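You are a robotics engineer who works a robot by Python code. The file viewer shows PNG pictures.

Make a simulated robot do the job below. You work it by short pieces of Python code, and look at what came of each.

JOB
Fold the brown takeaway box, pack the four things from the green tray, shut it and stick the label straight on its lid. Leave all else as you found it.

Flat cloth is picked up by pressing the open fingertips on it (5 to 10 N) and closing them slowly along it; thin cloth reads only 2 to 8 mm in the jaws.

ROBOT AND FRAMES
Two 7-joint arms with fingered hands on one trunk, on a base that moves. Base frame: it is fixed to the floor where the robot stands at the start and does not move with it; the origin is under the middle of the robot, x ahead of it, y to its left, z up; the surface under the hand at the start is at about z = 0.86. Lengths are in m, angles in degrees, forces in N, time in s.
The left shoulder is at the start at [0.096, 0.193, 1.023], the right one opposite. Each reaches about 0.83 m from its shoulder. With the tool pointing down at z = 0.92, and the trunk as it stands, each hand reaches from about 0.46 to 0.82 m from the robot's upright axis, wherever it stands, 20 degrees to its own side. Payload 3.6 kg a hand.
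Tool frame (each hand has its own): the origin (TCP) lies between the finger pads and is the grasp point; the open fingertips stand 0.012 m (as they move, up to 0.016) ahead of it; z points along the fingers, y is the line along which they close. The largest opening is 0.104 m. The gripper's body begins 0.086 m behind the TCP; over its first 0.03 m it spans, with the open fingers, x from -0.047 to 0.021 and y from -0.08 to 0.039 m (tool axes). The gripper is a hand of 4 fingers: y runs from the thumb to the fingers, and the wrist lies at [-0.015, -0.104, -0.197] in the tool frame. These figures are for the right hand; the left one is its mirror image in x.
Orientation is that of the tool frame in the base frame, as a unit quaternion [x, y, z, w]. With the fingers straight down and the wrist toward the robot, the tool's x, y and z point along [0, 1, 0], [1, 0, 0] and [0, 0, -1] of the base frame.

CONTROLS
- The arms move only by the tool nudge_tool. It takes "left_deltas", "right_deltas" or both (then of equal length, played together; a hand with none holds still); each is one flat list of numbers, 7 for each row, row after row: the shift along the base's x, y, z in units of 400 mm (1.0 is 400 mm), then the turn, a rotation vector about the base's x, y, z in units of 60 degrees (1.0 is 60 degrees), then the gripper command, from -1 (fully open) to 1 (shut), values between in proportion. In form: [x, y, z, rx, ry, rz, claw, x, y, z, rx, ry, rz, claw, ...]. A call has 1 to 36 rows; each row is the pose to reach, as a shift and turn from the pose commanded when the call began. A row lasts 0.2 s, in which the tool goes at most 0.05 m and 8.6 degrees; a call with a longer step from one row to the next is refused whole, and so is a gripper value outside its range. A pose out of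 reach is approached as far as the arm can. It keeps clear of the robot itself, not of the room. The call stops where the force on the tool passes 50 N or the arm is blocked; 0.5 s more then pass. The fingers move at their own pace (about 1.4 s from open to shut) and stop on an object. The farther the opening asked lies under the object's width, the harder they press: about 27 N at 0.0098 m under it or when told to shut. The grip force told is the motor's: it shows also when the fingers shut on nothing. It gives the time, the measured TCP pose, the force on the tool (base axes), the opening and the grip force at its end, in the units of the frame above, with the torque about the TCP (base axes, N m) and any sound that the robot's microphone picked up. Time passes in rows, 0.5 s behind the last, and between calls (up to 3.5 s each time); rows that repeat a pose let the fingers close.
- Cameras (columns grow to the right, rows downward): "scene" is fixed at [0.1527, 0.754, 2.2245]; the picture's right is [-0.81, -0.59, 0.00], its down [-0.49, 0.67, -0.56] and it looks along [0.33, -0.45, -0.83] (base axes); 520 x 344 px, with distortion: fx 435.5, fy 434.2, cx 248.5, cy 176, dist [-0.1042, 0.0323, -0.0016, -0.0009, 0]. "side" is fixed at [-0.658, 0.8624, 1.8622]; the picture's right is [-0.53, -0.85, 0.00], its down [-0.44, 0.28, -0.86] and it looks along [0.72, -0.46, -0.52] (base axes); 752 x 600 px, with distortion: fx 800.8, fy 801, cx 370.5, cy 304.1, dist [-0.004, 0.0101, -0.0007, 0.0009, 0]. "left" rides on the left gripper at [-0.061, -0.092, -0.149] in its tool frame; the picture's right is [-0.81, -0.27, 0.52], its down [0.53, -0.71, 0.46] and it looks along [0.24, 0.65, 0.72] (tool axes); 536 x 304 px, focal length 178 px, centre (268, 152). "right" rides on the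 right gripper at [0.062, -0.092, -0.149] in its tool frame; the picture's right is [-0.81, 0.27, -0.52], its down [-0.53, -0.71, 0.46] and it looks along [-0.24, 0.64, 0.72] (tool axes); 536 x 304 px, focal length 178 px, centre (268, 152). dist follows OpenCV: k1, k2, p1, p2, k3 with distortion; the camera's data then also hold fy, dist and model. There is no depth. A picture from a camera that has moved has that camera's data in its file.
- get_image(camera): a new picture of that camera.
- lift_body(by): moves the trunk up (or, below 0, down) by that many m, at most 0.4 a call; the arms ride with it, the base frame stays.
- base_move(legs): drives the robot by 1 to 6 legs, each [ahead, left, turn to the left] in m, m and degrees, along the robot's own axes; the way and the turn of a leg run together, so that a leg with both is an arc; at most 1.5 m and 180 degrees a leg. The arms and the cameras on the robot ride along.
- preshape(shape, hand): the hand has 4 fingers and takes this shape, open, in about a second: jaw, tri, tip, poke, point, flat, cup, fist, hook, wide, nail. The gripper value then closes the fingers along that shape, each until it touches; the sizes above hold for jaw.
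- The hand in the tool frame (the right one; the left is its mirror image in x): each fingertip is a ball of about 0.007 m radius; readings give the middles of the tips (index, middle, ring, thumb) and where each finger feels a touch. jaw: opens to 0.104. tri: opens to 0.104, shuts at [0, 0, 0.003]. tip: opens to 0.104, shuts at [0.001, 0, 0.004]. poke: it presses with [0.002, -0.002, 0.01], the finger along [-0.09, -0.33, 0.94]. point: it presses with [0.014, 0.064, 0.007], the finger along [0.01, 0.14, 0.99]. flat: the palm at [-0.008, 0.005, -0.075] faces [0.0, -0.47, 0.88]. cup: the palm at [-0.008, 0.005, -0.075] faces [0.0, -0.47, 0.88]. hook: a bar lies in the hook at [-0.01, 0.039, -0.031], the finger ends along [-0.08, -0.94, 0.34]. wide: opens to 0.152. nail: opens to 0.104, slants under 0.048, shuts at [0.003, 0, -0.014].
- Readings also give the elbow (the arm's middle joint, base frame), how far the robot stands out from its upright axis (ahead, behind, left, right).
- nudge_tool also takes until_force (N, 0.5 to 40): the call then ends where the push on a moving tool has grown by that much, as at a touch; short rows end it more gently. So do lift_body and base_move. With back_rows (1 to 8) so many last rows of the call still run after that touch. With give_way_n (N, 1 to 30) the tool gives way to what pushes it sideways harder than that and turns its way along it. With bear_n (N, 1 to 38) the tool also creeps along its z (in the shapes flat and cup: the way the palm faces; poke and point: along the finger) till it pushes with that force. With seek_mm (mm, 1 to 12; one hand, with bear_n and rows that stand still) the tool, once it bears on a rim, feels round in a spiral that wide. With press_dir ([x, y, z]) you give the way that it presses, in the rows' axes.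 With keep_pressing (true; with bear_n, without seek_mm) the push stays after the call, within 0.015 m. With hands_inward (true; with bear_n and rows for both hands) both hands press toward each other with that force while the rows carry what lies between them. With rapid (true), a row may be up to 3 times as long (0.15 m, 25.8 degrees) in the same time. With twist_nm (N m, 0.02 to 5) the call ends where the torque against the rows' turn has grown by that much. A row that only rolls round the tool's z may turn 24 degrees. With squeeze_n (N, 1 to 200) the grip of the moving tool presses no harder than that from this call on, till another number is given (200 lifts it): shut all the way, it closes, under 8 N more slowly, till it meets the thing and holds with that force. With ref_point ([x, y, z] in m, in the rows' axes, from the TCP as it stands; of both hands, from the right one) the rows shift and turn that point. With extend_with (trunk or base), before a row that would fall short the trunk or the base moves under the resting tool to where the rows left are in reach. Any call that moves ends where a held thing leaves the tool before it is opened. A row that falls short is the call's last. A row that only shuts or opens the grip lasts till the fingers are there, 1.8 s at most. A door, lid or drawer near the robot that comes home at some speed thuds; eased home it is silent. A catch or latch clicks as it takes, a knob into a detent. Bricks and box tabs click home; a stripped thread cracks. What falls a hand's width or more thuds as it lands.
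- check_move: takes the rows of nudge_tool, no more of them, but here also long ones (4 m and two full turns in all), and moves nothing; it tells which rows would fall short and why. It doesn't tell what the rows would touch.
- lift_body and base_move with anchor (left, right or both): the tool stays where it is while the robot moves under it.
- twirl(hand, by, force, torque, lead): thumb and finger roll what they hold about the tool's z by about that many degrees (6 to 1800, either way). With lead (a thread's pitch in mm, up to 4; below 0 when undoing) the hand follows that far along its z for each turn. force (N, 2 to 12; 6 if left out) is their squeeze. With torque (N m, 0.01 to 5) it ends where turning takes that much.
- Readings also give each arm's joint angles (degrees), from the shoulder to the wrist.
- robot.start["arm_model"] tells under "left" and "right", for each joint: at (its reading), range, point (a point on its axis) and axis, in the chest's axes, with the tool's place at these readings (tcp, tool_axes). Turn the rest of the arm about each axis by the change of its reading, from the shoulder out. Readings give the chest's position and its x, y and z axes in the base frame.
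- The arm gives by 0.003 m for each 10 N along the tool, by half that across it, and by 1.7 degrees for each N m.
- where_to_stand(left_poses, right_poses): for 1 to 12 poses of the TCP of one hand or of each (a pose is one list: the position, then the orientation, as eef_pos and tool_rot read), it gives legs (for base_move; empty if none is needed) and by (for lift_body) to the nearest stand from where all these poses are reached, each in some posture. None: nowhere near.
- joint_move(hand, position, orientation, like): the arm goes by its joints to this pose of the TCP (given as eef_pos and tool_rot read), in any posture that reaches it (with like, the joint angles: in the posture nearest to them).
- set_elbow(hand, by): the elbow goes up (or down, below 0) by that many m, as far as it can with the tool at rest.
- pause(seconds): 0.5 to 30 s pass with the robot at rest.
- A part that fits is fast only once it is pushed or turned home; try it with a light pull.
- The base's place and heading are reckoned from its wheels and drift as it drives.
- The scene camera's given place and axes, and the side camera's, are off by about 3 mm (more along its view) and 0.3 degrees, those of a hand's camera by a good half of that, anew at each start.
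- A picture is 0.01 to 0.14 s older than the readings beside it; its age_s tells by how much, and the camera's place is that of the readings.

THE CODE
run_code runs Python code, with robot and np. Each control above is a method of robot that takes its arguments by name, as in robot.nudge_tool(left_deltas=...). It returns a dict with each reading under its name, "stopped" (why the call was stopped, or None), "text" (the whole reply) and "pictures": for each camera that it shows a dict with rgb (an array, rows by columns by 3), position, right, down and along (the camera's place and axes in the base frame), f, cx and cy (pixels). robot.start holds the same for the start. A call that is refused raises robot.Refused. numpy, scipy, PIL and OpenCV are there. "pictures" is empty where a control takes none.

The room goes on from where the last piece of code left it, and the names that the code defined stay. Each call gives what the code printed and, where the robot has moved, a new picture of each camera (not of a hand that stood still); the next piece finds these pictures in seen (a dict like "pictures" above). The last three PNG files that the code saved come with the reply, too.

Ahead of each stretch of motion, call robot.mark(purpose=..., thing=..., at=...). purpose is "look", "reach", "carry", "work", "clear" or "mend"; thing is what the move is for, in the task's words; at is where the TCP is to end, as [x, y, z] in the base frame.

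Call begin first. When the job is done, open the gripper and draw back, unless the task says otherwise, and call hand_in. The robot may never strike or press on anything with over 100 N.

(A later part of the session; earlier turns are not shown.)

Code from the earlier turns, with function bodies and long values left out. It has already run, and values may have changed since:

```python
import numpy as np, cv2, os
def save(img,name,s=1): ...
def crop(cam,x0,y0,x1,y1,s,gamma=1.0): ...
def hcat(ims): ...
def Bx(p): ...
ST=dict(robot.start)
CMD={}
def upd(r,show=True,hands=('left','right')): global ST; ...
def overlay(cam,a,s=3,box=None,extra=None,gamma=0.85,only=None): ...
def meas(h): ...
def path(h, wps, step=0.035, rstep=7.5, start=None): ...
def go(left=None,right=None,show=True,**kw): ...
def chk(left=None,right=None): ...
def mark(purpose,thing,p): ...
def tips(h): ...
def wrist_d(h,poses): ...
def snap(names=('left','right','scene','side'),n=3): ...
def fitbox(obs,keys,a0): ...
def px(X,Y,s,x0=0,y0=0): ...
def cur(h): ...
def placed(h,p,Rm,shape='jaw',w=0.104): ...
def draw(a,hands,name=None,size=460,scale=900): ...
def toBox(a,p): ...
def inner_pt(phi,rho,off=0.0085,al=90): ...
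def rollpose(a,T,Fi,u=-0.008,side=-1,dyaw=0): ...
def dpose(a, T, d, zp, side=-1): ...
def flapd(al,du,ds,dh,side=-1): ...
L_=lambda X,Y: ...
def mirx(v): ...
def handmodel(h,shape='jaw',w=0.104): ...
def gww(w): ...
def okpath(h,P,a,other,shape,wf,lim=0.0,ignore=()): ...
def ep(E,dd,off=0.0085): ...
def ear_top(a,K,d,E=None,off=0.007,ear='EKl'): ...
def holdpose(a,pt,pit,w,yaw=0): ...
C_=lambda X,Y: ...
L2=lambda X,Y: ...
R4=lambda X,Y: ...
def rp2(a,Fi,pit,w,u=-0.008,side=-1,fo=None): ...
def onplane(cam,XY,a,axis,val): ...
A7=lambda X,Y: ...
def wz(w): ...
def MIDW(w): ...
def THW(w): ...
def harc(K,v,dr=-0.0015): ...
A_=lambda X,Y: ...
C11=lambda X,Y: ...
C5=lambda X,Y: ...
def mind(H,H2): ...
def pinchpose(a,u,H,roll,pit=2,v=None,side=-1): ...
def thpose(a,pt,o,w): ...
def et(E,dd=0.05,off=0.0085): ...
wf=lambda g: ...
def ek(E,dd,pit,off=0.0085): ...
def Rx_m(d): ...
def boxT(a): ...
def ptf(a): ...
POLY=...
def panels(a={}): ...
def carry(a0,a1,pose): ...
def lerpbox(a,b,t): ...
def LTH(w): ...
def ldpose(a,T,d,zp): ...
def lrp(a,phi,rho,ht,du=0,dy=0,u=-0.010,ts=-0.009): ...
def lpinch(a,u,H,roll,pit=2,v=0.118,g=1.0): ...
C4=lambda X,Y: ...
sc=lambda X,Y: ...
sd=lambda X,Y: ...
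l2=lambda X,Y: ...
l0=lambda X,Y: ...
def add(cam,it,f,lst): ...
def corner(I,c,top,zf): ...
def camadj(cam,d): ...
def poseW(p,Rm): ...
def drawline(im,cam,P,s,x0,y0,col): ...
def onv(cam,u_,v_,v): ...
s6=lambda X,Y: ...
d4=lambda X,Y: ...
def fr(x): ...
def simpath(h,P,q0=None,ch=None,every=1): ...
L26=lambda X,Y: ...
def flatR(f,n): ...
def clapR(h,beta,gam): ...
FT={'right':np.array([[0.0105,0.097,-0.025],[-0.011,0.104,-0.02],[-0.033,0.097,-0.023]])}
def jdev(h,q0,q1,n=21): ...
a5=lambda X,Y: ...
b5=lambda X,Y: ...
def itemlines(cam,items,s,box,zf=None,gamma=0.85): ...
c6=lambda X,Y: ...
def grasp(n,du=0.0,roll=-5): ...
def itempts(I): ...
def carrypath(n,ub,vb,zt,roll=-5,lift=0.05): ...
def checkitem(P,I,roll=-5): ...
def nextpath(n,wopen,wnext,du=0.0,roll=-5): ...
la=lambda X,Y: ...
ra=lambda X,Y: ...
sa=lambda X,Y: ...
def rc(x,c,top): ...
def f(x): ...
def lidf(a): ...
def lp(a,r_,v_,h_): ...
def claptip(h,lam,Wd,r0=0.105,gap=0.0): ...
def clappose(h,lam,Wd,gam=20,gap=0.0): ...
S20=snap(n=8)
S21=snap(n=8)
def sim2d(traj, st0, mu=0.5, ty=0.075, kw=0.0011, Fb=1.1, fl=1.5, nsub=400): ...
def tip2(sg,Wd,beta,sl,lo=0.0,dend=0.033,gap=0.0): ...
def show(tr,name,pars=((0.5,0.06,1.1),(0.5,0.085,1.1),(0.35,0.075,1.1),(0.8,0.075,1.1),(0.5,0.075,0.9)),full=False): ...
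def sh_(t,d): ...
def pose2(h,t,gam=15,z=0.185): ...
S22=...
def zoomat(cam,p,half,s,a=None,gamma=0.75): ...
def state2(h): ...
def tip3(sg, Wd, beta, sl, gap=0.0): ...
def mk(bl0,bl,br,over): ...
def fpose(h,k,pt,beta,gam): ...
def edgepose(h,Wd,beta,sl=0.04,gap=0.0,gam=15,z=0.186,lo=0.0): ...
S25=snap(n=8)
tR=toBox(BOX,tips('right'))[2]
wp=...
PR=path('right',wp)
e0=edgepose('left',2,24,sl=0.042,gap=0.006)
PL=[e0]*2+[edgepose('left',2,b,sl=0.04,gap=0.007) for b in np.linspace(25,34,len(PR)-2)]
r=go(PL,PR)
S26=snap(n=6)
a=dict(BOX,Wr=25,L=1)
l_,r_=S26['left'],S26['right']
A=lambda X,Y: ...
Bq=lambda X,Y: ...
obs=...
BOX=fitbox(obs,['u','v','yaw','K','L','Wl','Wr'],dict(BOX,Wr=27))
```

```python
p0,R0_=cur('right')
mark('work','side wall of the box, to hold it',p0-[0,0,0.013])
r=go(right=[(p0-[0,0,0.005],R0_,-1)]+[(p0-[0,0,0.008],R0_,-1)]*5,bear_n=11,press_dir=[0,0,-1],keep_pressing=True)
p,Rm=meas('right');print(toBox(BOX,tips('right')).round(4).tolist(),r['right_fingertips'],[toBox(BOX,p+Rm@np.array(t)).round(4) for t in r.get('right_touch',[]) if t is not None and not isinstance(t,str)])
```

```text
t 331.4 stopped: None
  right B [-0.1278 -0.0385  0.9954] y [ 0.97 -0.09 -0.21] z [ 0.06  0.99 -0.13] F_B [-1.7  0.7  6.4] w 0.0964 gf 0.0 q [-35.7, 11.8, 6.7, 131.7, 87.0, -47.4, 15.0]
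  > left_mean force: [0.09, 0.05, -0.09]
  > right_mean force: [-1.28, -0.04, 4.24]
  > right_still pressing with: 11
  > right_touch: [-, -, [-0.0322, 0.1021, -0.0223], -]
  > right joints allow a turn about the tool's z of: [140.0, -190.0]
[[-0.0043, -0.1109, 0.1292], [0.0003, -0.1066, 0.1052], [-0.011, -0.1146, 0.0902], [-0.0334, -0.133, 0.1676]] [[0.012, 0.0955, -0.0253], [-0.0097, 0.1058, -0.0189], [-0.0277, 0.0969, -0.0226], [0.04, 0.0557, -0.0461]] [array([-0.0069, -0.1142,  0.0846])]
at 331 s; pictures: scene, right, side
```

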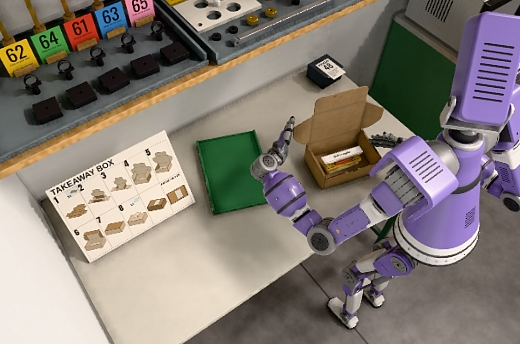

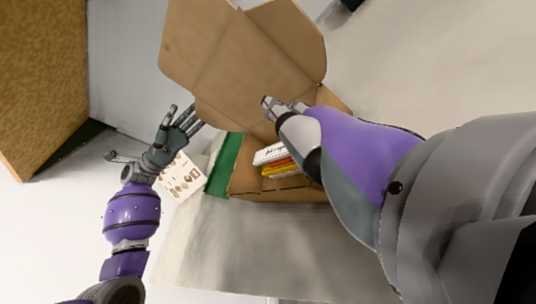

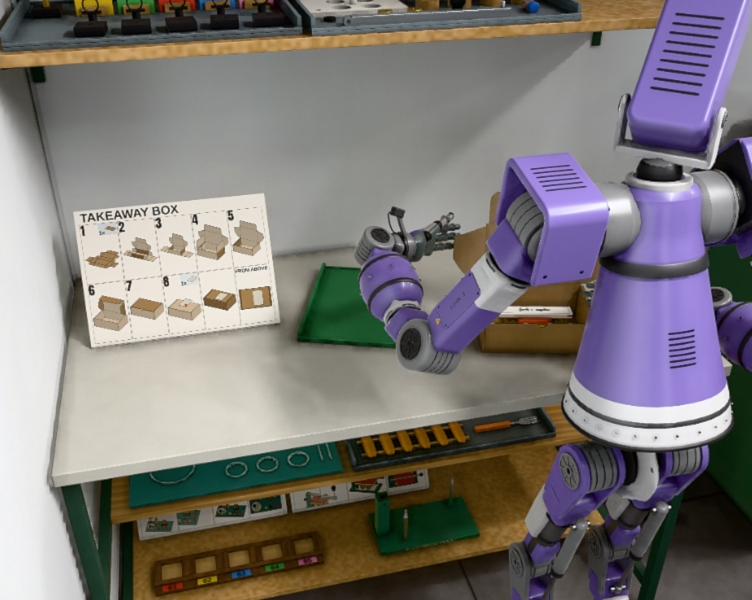

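```python
seqL=[(3,34,0.002),(8,34,0),(14,33,0),(21,31,0),(29,28,0),(37,25,0),(45,22,0),(53,19,0),(61,16,0)]
PL=[edgepose('left',w,b,sl=0.042,gap=gp,lo=0.004) for w,b,gp in seqL]
if 'every row' in chk(PL)['text']:
    mark('work','left wing of the lid',PL[-1][0])
    r=go(PL);upd(r,hands=('right',))
    S27=snap(n=6);a=dict(BOX,Wl=60)
    save(overlay(S27['left'],a,5,(130,70,410,304),extra=tips('right')),'a.png');save(overlay(S27['right'],a,5,(120,0,400,230),extra=tips('left')),'b.png')
```

```text
every row is in reach
left fingertips at the last pose, as now bent (base frame): [[0.556, -0.178, 1.072], [0.559, -0.183, 1.047], [0.55, -0.171, 1.028], [0.532, -0.15, 1.111]]
t 333.7 stopped: None
  left B [-0.0135  0.1323  1.0792] y [ 0.97 -0.03 -0.23] z [-0.05 -0.99 -0.12] F_B [1.2 1.8 0.4] w 0.0002 gf 0.1 q [-5.3, 21.2, 12.3, 126.2, 85.5, -63.6, 42.1]
  > left_touch: [-, -, [0.0331, 0.0947, -0.0191], -]
  > right_still pressing with: 11
  > right_touch: [-, -, [-0.0355, 0.1025, -0.0261], -]
  > left joints allow a turn about the tool's z of: [190.0, -170.0]
t 333.7 stopped: None
  right B [-0.128  -0.0371  0.9967] y [ 0.98 -0.08 -0.19] z [ 0.06  0.99 -0.13] F_B [-2.5  1.1 14. ] w 0.0964 gf 0.1 q [-35.6, 11.5, 6.6, 131.5, 87.7, -47.3, 13.0]
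  > left_touch: [-, -, [0.0331, 0.0947, -0.0191], -]
  > right_still pressing with: 11
  > right_touch: [-, -, [-0.0355, 0.1025, -0.0261], -]
  > left joints allow a turn about the tool's z of: [190.0, -170.0]
at 334 s; pictures: scene, left, side, a.png, b.png
```

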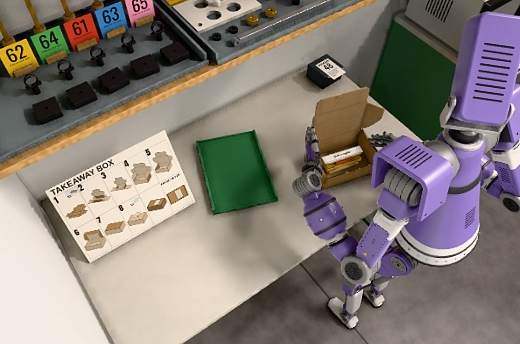

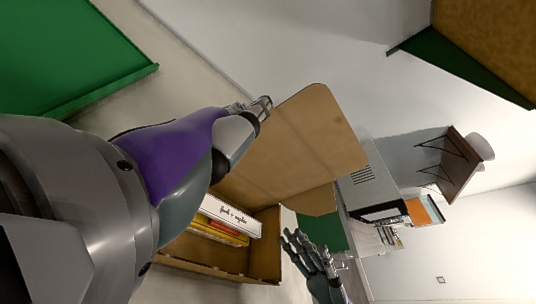

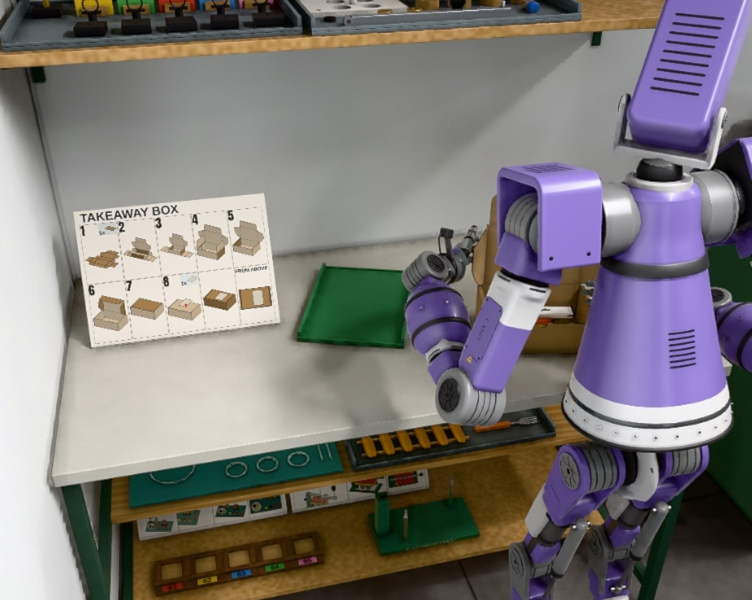

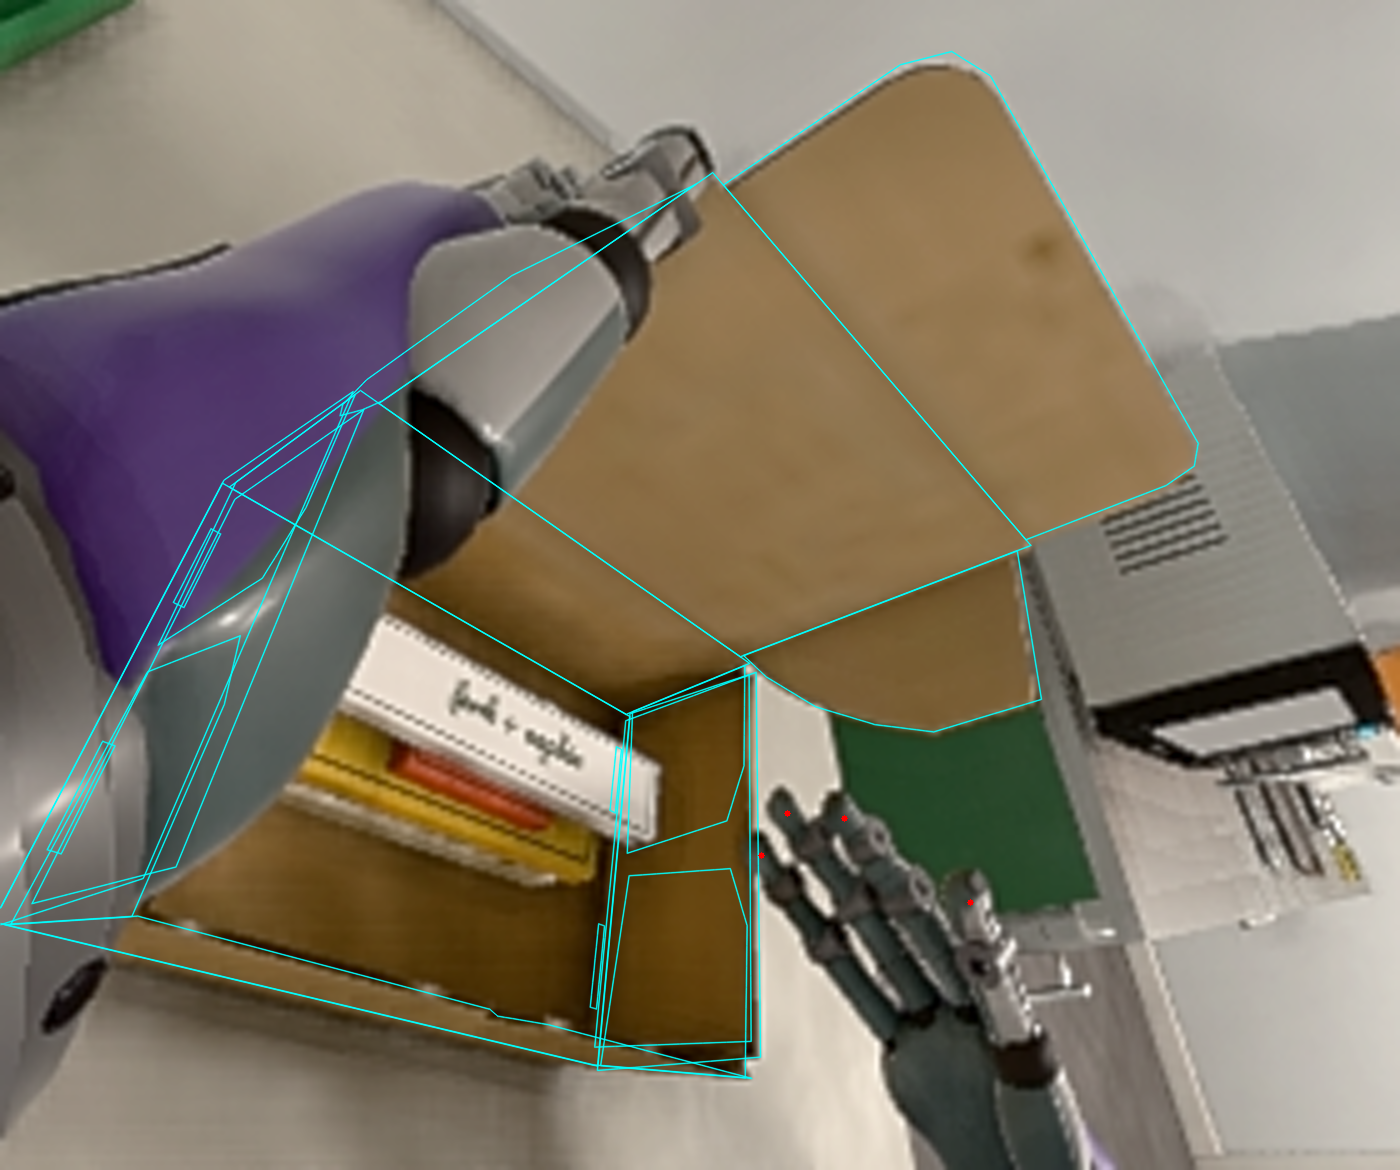

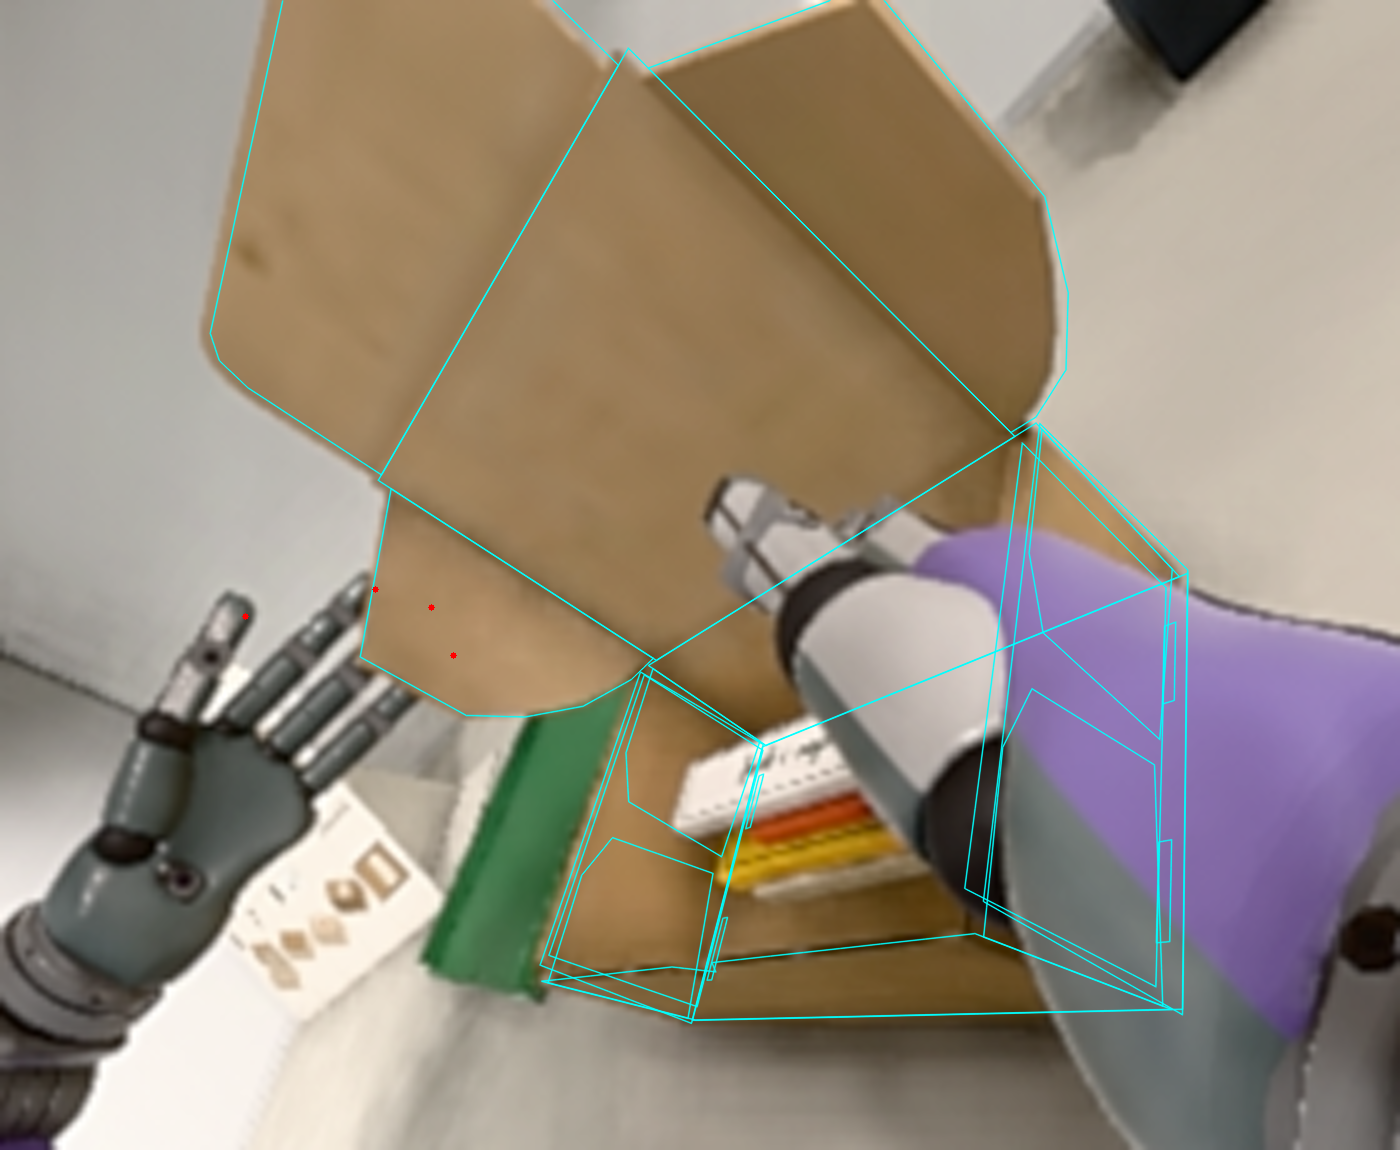

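```python
ZT_=0.189
PL=[edgepose('left',w,b,sl=s_,gap=gp,gam=gm,lo=0.003,z=ZT_) for w,b,s_,gp,gm in ((55,22,0.04,0,14),(48,29,0.037,0,13),(41,36,0.034,0,12),(35,43,0.03,0.001,11),(30,49,0.027,0.003,10),(27,52,0.026,0.008,10))]
CMD.pop('right',None)
rdy=edgepose('right',27,52,sl=0.026,gap=0.009,gam=10,lo=0.003,z=ZT_)
PR=path('right',[fpose('right',2,(-0.013,-0.117,0.108),38,15)+(0.012,),fpose('right',2,(-0.005,-0.175,0.135),44,13)+(0.035,),fpose('right',2,(0.025,-0.21,0.155),48,11)+(0.035,),fpose('right',2,(0.066,-0.205,0.167),52,10)+(0.035,),rdy+(0.018,)])
for w in (22,30): print(w,okpath('right',PR[1:],dict(BOX,Wr=w),None,'flat',lambda g:0.1,lim=0.004))
print([toBox(BOX,p+Rm@FT['right'][1]).round(3).tolist() for p,Rm,g in PR])
print([toBox(BOX,p+Rm@FT['left'][1]).round(3).tolist() for p,Rm,g in PL])
c1=chk(PL);c2=chk(right=PR)
```

```text
CONTACTS [(9, ['idx-Wr 1', 'mid-Wr -5', 'ring-Wr -5'])]
22 False
30 True
[[-0.001, -0.106, 0.118], [-0.001, -0.107, 0.128], [0.001, -0.127, 0.137], [0.003, -0.146, 0.146], [0.005, -0.165, 0.155], [0.02, -0.182, 0.166], [0.034, -0.2, 0.176], [0.054, -0.197, 0.182], [0.074, -0.194, 0.188], [0.075, -0.177, 0.189], [0.076, -0.16, 0.189]]
[[0.061, 0.136, 0.189], [0.061, 0.14, 0.189], [0.063, 0.144, 0.189], [0.065, 0.15, 0.189], [0.069, 0.155, 0.189], [0.075, 0.159, 0.189]]
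every row is in reach
left fingertips at the last pose, as now bent (base frame): [[0.586, -0.161, 1.074], [0.586, -0.169, 1.05], [0.585, -0.156, 1.03], [0.583, -0.121, 1.11]]
every row is in reach
right fingertips at the last pose, as now bent (base frame): [[0.409, -0.442, 1.066], [0.415, -0.438, 1.042], [0.402, -0.443, 1.022], [0.373, -0.455, 1.102]]
at 334 s; pictures: scene, side
```

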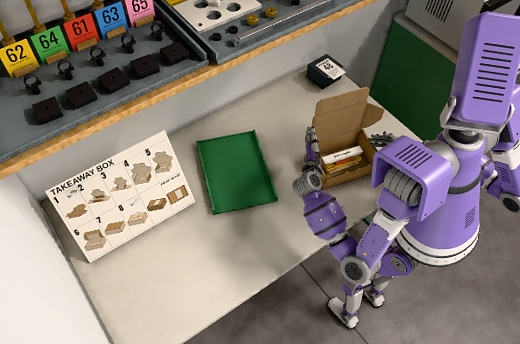

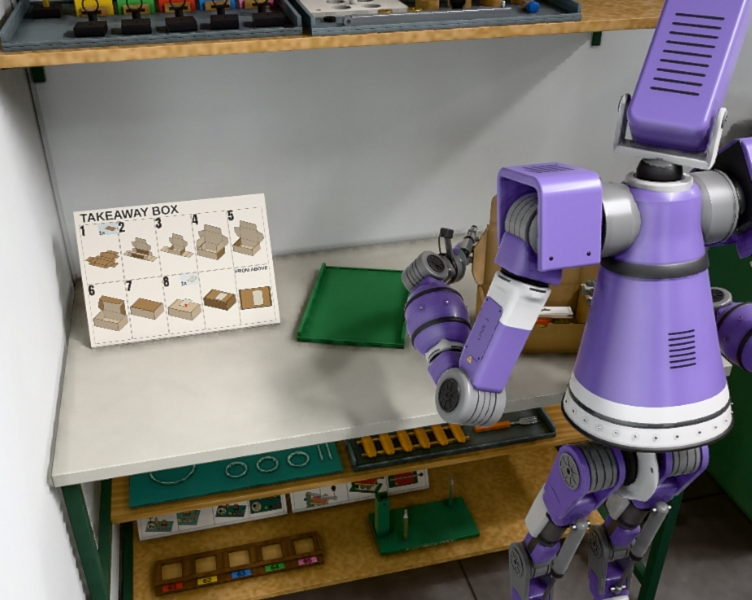

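```python
mark('work','left wing of the lid',PL[-1][0])
r=go(PL)
mark('reach','right wing of the lid',PR[-1][0])
r=go(right=PR)
S28=snap(n=4);a=dict(BOX,Wl=30,Wr=29)
save(hcat([overlay(S28['left'],a,3,(150,70,400,304)),overlay(S28['right'],a,3,(136,70,386,304))]),'a.png')
```

```text
t 335.5 stopped: None
  left B [0.0175 0.2208 1.077 ] y [ 0.77 -0.62 -0.15] z [-0.63 -0.77 -0.07] F_B [ 0.3  0.9 -0.2] w 0.0002 gf 0.1 q [28.2, 32.4, 1.1, 77.8, 113.3, -101.1, 12.7]
  > right_still pressing with: 11
  > right_touch: [-, -, [-0.0396, 0.104, -0.0284], -]
  > left joints allow a turn about the tool's z of: [60.0, -120.0]
t 338.2 stopped: None
  right B [-0.0717 -0.1335  1.0683] y [ 0.97  0.15 -0.19] z [-0.16  0.98 -0.08] F_B [-0.7  0.1  0.3] w 0.0964 gf 0.1 q [-19.4, 33.7, 18.9, 122.1, 112.1, -61.3, 21.6]
  > right joints allow a turn about the tool's z of: [180.0, -170.0]
at 338 s; pictures: scene, right, left, side, a.png
```

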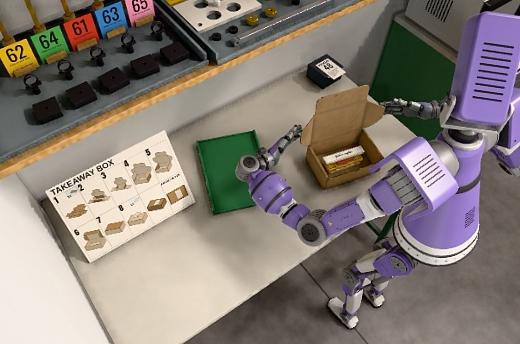

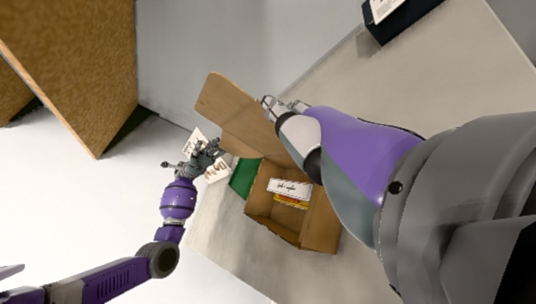

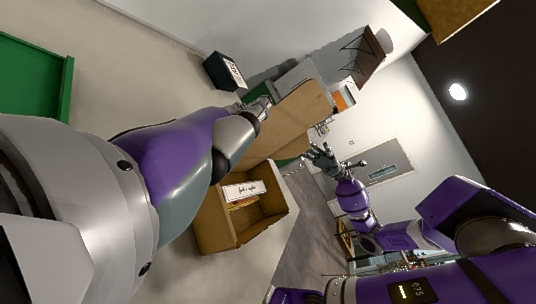

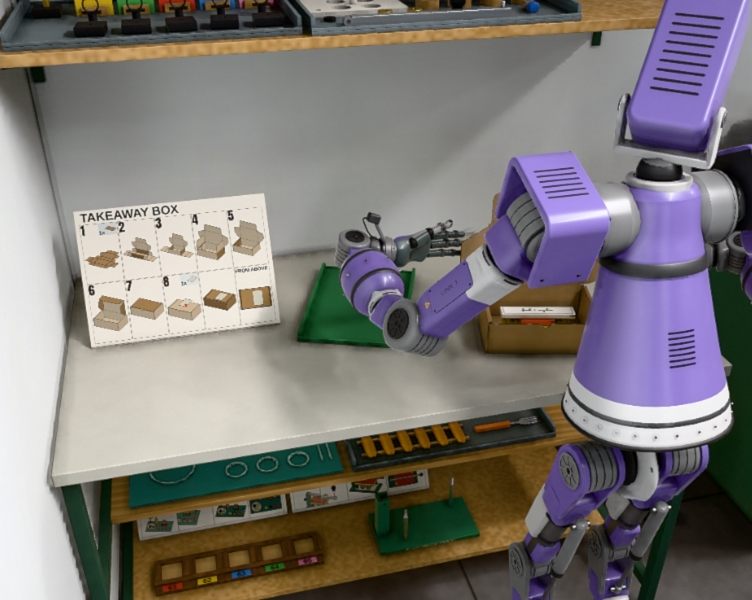

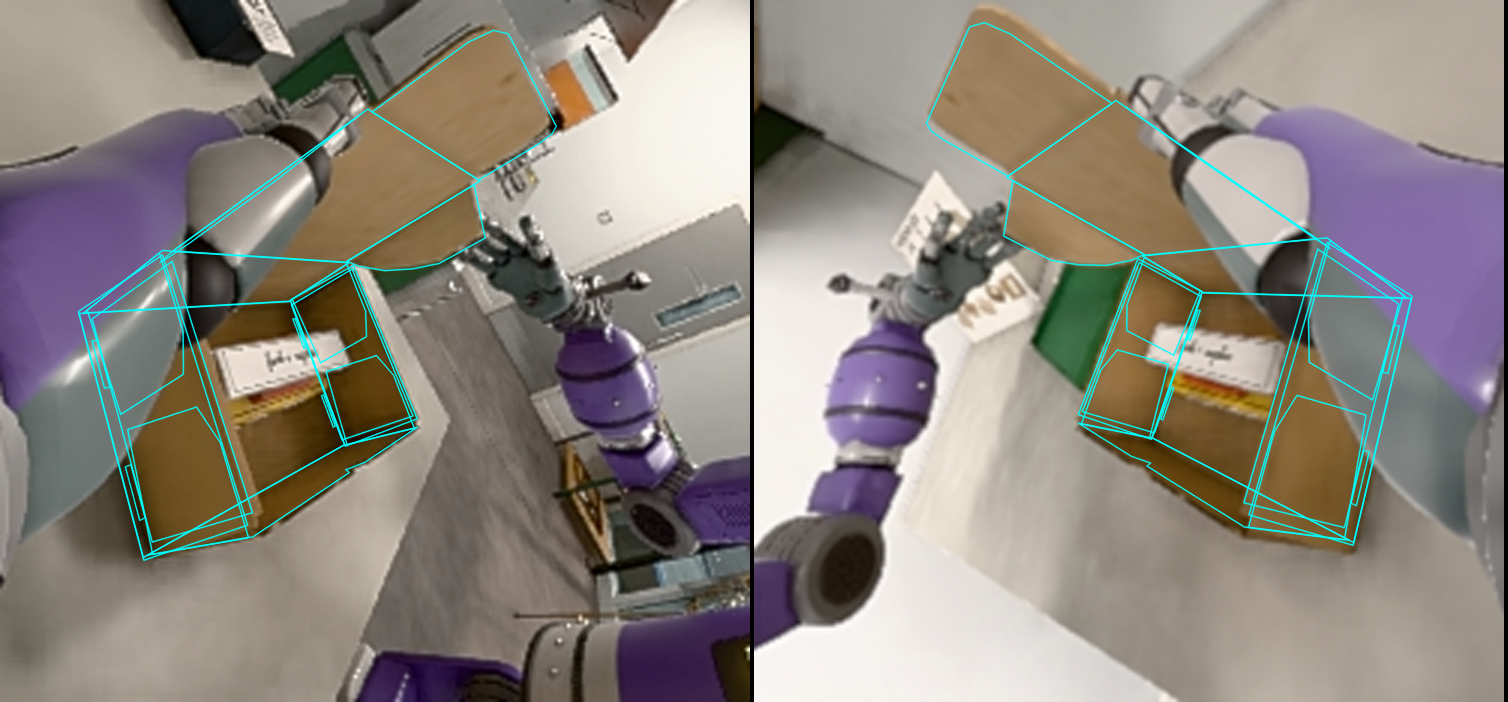

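```python
save(np.vstack([hcat([crop(S20['right'],350,0,465,90,6),crop(S22['right'],310,10,425,100,6)]),hcat([crop(S28['left'],190,35,267,95,9)[:540,:690],crop(S25['left'],250,100,308,145,12)[:540,:690]])]),'a.png')
save(hcat([crop(S28['scene'],300,48,355,95,14),crop(S21['right'],350,0,465,90,6.2)]),'b.png')
```

```text
at 338 s; pictures: a.png, b.png
```

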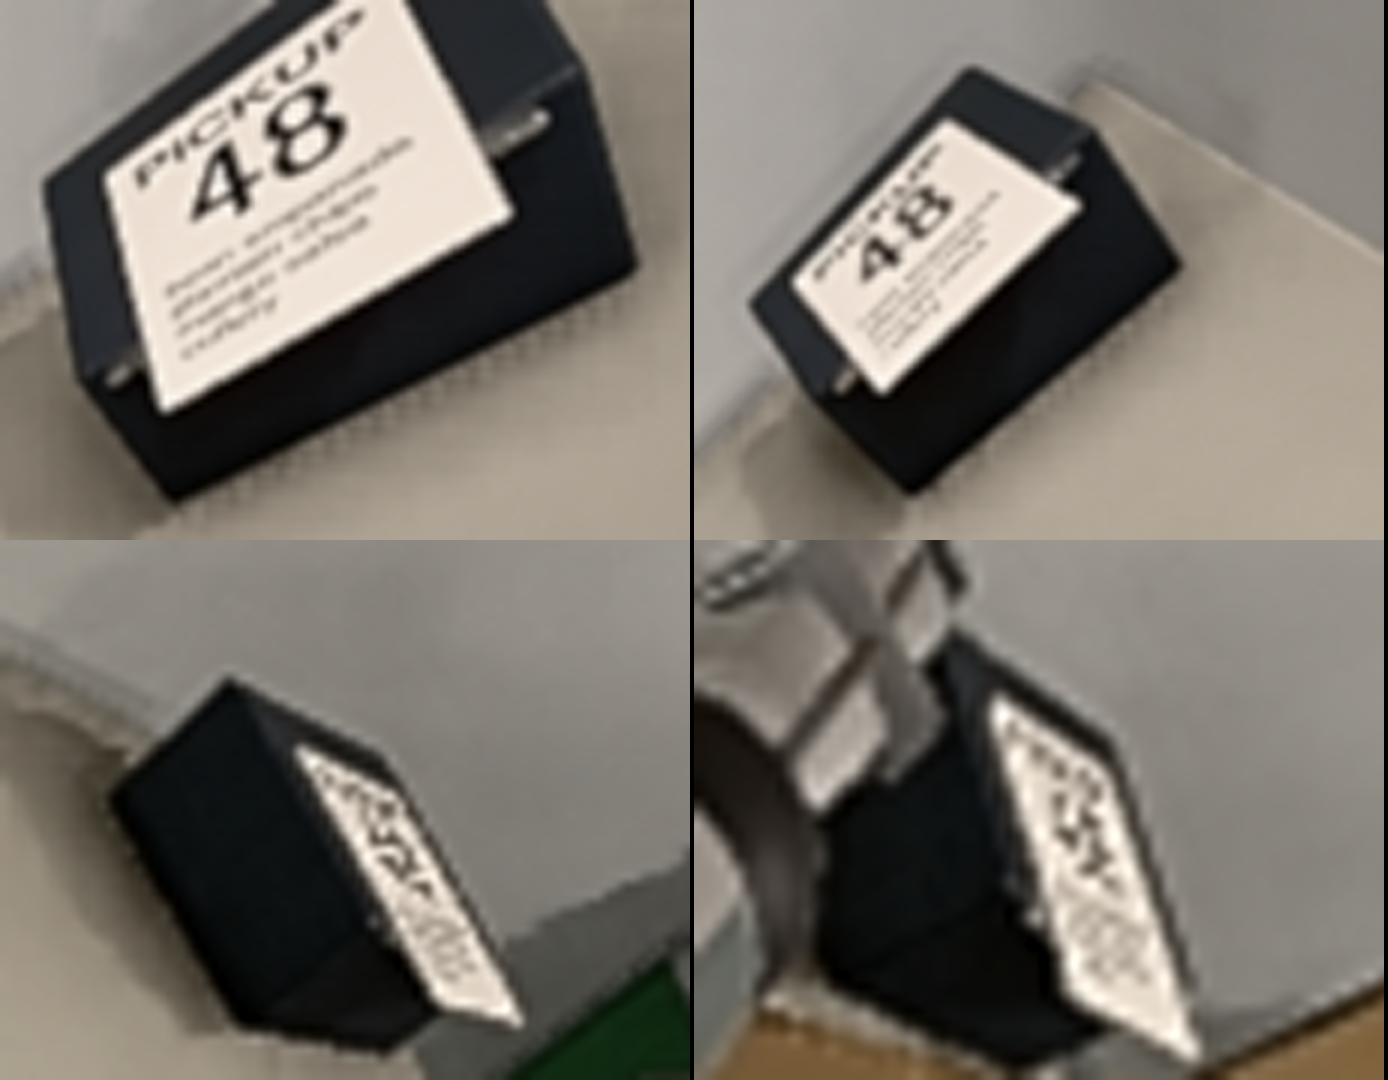

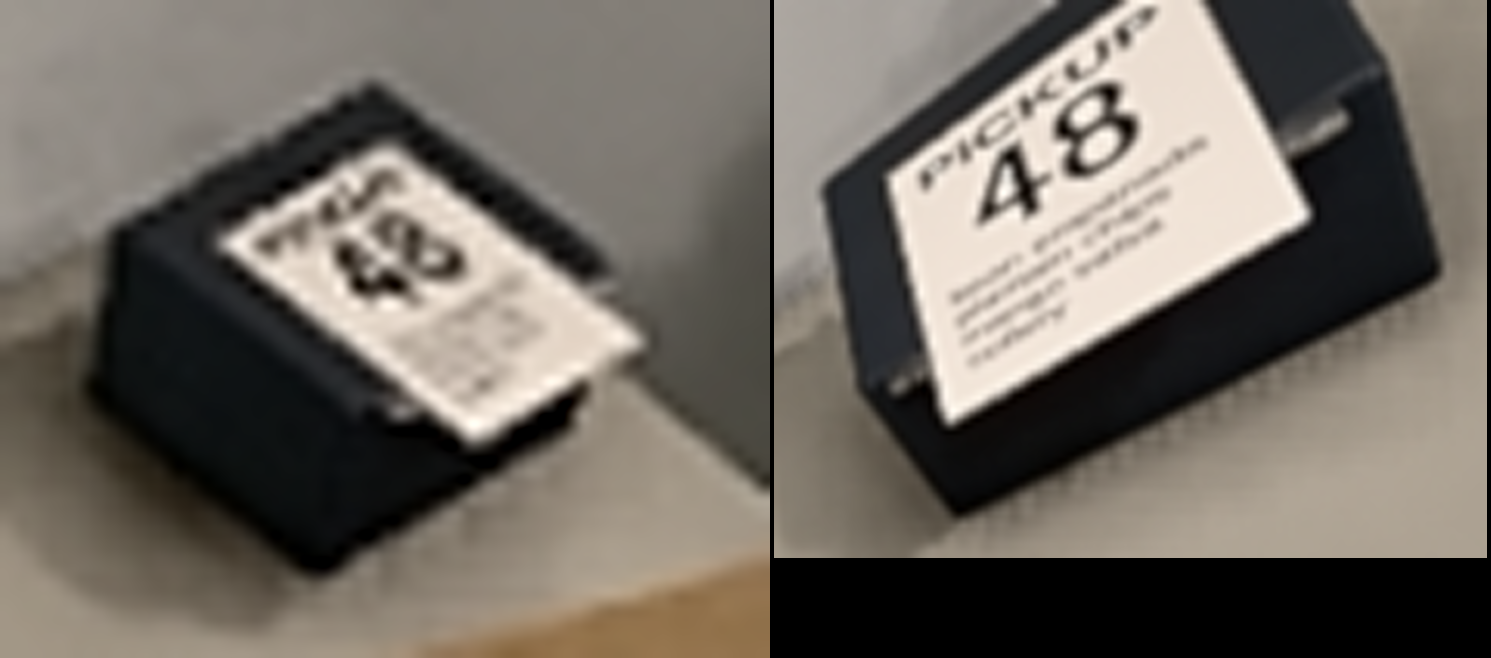

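```python
print(POLY); print(FT)
S40=snap()
print({k:v for k,v in ST.items() if k not in ('pictures','text')})
a=dict(BOX,Wl=30,Wr=30)
save('a.png',hcat([overlay(S40['left'],None,2),overlay(S40['right'],None,2)])) if False else None
```

```text
{'floor': [(-0.0765, -0.121), (-0.0765, 0.121), (0.0765, 0.121), (0.0765, -0.121)], 'F': [(-0.0765, -0.118), (-0.0765, 0.118), (-0.158, 0.118), (-0.158, 0.012), (-0.148, 0), (-0.158, -0.012), (-0.158, -0.118)], 'K': [(0.0765, -0.118), (0.0765, 0.118), (0.158, 0.118), (0.158, -0.118)], 'L': [(0.158, -0.11), (0.158, 0.11), (0.308, 0.11), (0.308, -0.11)], 'T': [(0.308, -0.105), (0.308, 0.105), (0.365, 0.105), (0.377, 0.1), (0.382, 0.088), (0.382, -0.088), (0.377, -0.1), (0.365, -0.105)], 'EFl': [(-0.081, 0.118), (-0.081, 0.19), (-0.14, 0.19), (-0.151, 0.168), (-0.155, 0.118)], 'EKl': [(0.081, 0.118), (0.081, 0.19), (0.14, 0.19), (0.151, 0.168), (0.155, 0.118)], 'Wl': [(0.16, 0.11), (0.164, 0.125), (0.178, 0.149), (0.2, 0.168), (0.224, 0.181), (0.277, 0.181), (0.302, 0.11)], 'Ol': [(-0.078, 0.121), (-0.078, 0.204), (0.078, 0.204), (0.078, 0.121)], 'Nl': [(-0.074, 0.21), (-0.071, 0.29), (0.071, 0.29), (0.074, 0.21)], 'EFr': [(-0.081, -0.118), (-0.081, -0.19), (-0.14, -0.19), (-0.151, -0.168), (-0.155, -0.118)], 'EKr': [(0.081, -0.118), (0.081, -0.19), (0.14, -0.19), (0.151, -0.168), (0.155, -0.118)], 'Wr': [(0.16, -0.11), (0.164, -0.125), (0.178, -0.149), (0.2, -0.168), (0.224, -0.181), (0.277, -0.181), (0.302, -0.11)], 'Or': [(-0.078, -0.121), (-0.078, -0.204), (0.078, -0.204), (0.078, -0.121)], 'Nr': [(-0.074, -0.21), (-0.071, -0.29), (0.071, -0.29), (0.074, -0.21)]}
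{'right': array([[ 0.0115,  0.0962, -0.0251],
       [-0.0105,  0.1055, -0.0195],
       [-0.0335,  0.0973, -0.0242]]), 'left': array([[-0.0115,  0.0962, -0.0251],
       [ 0.0105,  0.1055, -0.0195],
       [ 0.0335,  0.0973, -0.0242]])}
{'stopped': None, 'time_s': 338.2, 'left_eef_pos': [0.5128, -0.094, 1.0765], 'left_tool_rot': [0.685, 0.262, -0.665, 0.143], 'left_wrist_force': [0.4, 0.6, -0.6], 'left_ft_torque': [-0.03, -0.01, 0.02], 'left_grip_width': 0.0002, 'left_gripper_force': 0.1, 'left_shape': 'flat', 'left_fingertips': [[-0.0125, 0.0963, -0.0252], [0.0108, 0.1053, -0.0185], [0.0324, 0.0971, -0.0233], [-0.0393, 0.0559, -0.0472]], 'left_joint angles': [28.1, 32.4, 1.2, 77.9, 113.3, -101.0, 12.8], 'left_elbow': [0.3326, 0.1379, 1.0701], 'right_eef_pos': [0.3189, -0.4022, 1.0683], 'right_tool_rot': [0.598, 0.424, 0.47, -0.491], 'right_wrist_force': [-0.6, 0.3, 0.3], 'right_ft_torque': [0.0, 0.02, -0.06], 'right_grip_width': 0.0964, 'right_gripper_force': 0.1, 'right_shape': 'flat', 'right_fingertips': [[0.012, 0.0955, -0.0253], [-0.0097, 0.1058, -0.0189], [-0.0329, 0.0971, -0.0238], [0.04, 0.0557, -0.0461]], 'right_joint angles': [-19.4, 33.7, 18.9, 122.1, 112.1, -61.3, 21.6], 'right_elbow': [-0.0918, -0.4932, 1.0667], 'trunk travel left (down, up)': [-0.531, 0.005], 'robot x, y, heading': [0.1055, -0.163, -17.8], 'stands out': [0.468, 0.26, 0.474, 0.457], 'chest position': [0.0949, -0.1642, 1.3094], 'chest axes': [[0.9412, -0.3021, -0.1515], [0.3056, 0.9522, 0.0], [0.1442, -0.0463, 0.9885]], 'arm_model': {'left': {'at': [135.16, 11.3, -57.94, 94.87, 61.25, -115.17, 68.9], 'range': [[-66.0, 170.0], [-23.0, 147.0], [-147.0, 147.0], [2.0, 144.0], [-164.0, 164.0], [-115.0, 115.0], [-172.0, 172.0]], 'point': [[0.02, 0.1246, 0.0], [0.02, 0.1926, 0.0], [0.0847, 0.2109,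 0.0651], [0.2282, 0.2295, 0.2313], [0.2184, 0.1553, 0.2924], [0.1563, -0.0101, 0.3769], [0.2092, -0.0101, 0.3615]], 'axis': [[0.0, -1.0, 0.0], [-0.709, 0.0, 0.7052], [-0.6915, -0.1959, -0.6953], [0.6742, -0.5205, -0.5239], [0.317, 0.8447, -0.4313], [-0.2605, -0.3597, -0.896], [-0.9602, -0.0005, 0.2793]], 'slides': [False, False, False, False, False, False, False], 'tcp': [0.3581, -0.025, 0.2815], 'tool_axes': [[-0.0003, 1.0, 0.0004], [0.8009, 0.0, 0.5987], [0.5987, 0.0006, -0.8009]]}, 'right': {'at': [9.35, 70.58, 89.47, 126.87, 97.88, -113.88, 19.15], 'range': [[-66.0, 170.0], [-23.0, 147.0], [-147.0, 147.0], [2.0, 144.0], [-164.0, 164.0], [-115.0, 115.0], [-172.0, 172.0]], 'point': [[0.02, -0.1246, 0.0], [0.02, -0.1926, 0.0], [0.0251, -0.2809, -0.0307], [0.0327, -0.4966, -0.0752], [0.0178, -0.4967, 0.0203], [-0.0111, -0.438, 0.2049], [0.0417, -0.4379, 0.1895]], 'axis': [[0.0, -1.0, 0.0], [-0.9867, 0.0, -0.1625], [0.054, -0.9431, -0.3281], [-0.9881, -0.0031, -0.1538], [-0.1477, 0.2999, 0.9425], [0.0927, -0.9445, 0.3151], [0.9601, 0.001, -0.2795]], 'slides': [False, False, False, False, False, False, False], 'tcp': [0.1906, -0.4228, 0.1094], 'tool_axes': [[-0.0011, 1.0, -0.0001], [0.801, 0.001, 0.5986], [0.5986, 0.0005, -0.801]]}}, "left joints allow a turn about the tool's z of": [60.0, -120.0], "right joints allow a turn about the tool's z of": [180.0, -170.0], 'left_touch': [None, None, [0.0331, 0.0947, -0.0191], None], 'stopped in row 4 (left hand)': "the force on the tool changed by as much as was asked; the commanded pose now lies on the row's line, as far along as the tool got", 'left_mean force': [0.09, 0.05, -0.09], 'left_still pressing with': 10, 'right_mean force': [-1.28, -0.04, 4.24], 'stopped in row 7 (right hand)': "the force on the tool changed by as much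 as was asked; the commanded pose now lies on the row's line, as far along as the tool got", 'right_touch': [None, None, [-0.0396, 0.104, -0.0284], None], 'stopped in row 3 (left hand)': "the force on the tool changed by as much as was asked; the commanded pose now lies on the row's line, as far along as the tool got", 'right hand out of reach, approached as far as the arm can': 'row 1', 'stopped in row 6 (left hand)': "the force on the tool changed by as much as was asked; the commanded pose now lies on the row's line, as far along as the tool got", 'stopped in row 11 (left hand)': "the force on the tool changed by as much as was asked; the commanded pose now lies on the row's line, as far along as the tool got", 'heard': 'click, click', 'stopped in row 8 (left hand)': 'the held thing left the tool; the commanded pose is now the measured one', 'right_still pressing with': 11}
at 338 s; pictures: none, as the robot has not moved
```

```python
a=dict(BOX,Wl=30,Wr=30)
save(hcat([overlay(S40['left'],a,2,only=('L','W','T')),overlay(S40['right'],a,2,only=('L','W','T'))]),'a.png')
save(hcat([overlay(S40['scene'],None,2),overlay(S40['side'],None,1.2)]),'b.png')
draw(a,[placed(h,*cur(h),'flat',0.104) for h in ('left','right')],'c.png')
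```

```text
at 338 s; pictures: b.png, c.png
```

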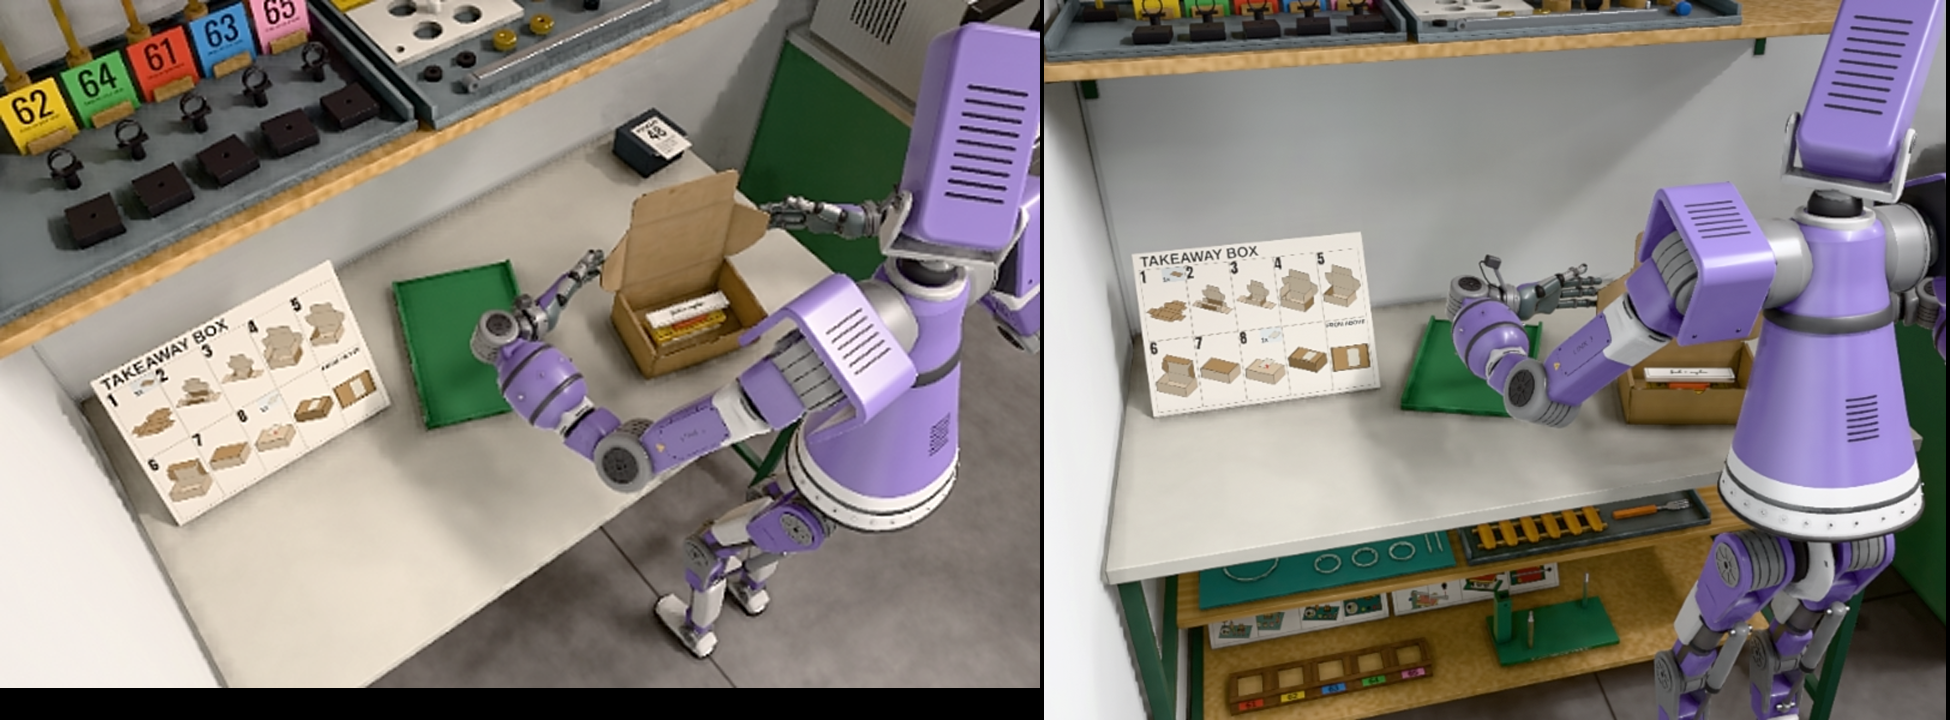

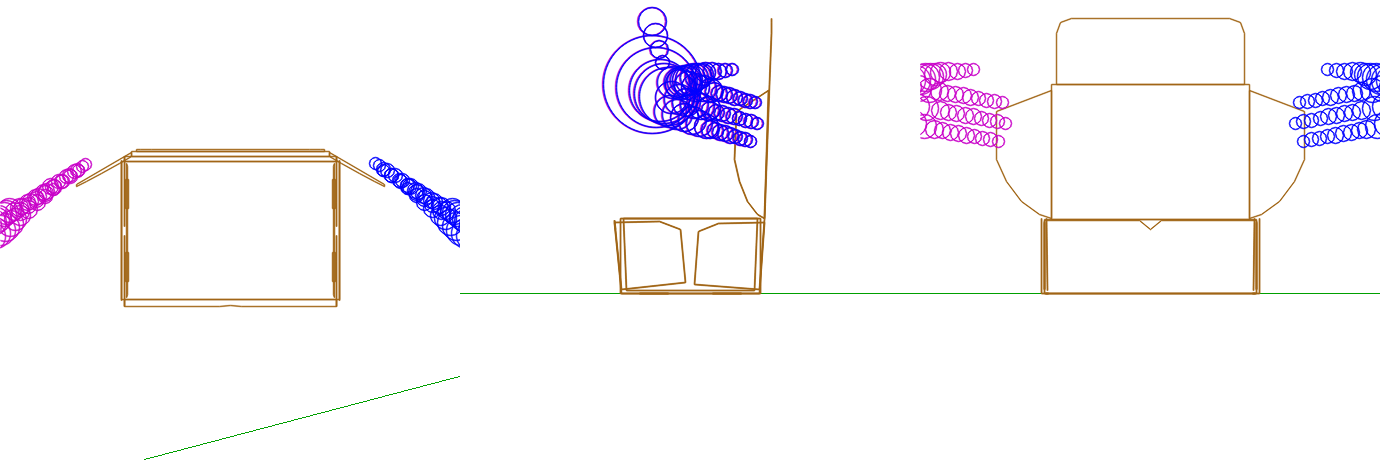

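View a.png

```text
The path a.png is not an absolute path, it should start with `/`. Maybe you meant /a.png?
```

```python
import os; print(os.getcwd())
save(overlay(S40['left'],a,3,only=('L','W','T')),'l.png');save(overlay(S40['right'],a,3,only=('L','W','T')),'r.png')
save(crop(S40['side'],70,185,290,355,7),'s.png')
```

```text
/workdir/runs/start0
at 338 s; pictures: l.png, r.png, s.png
```

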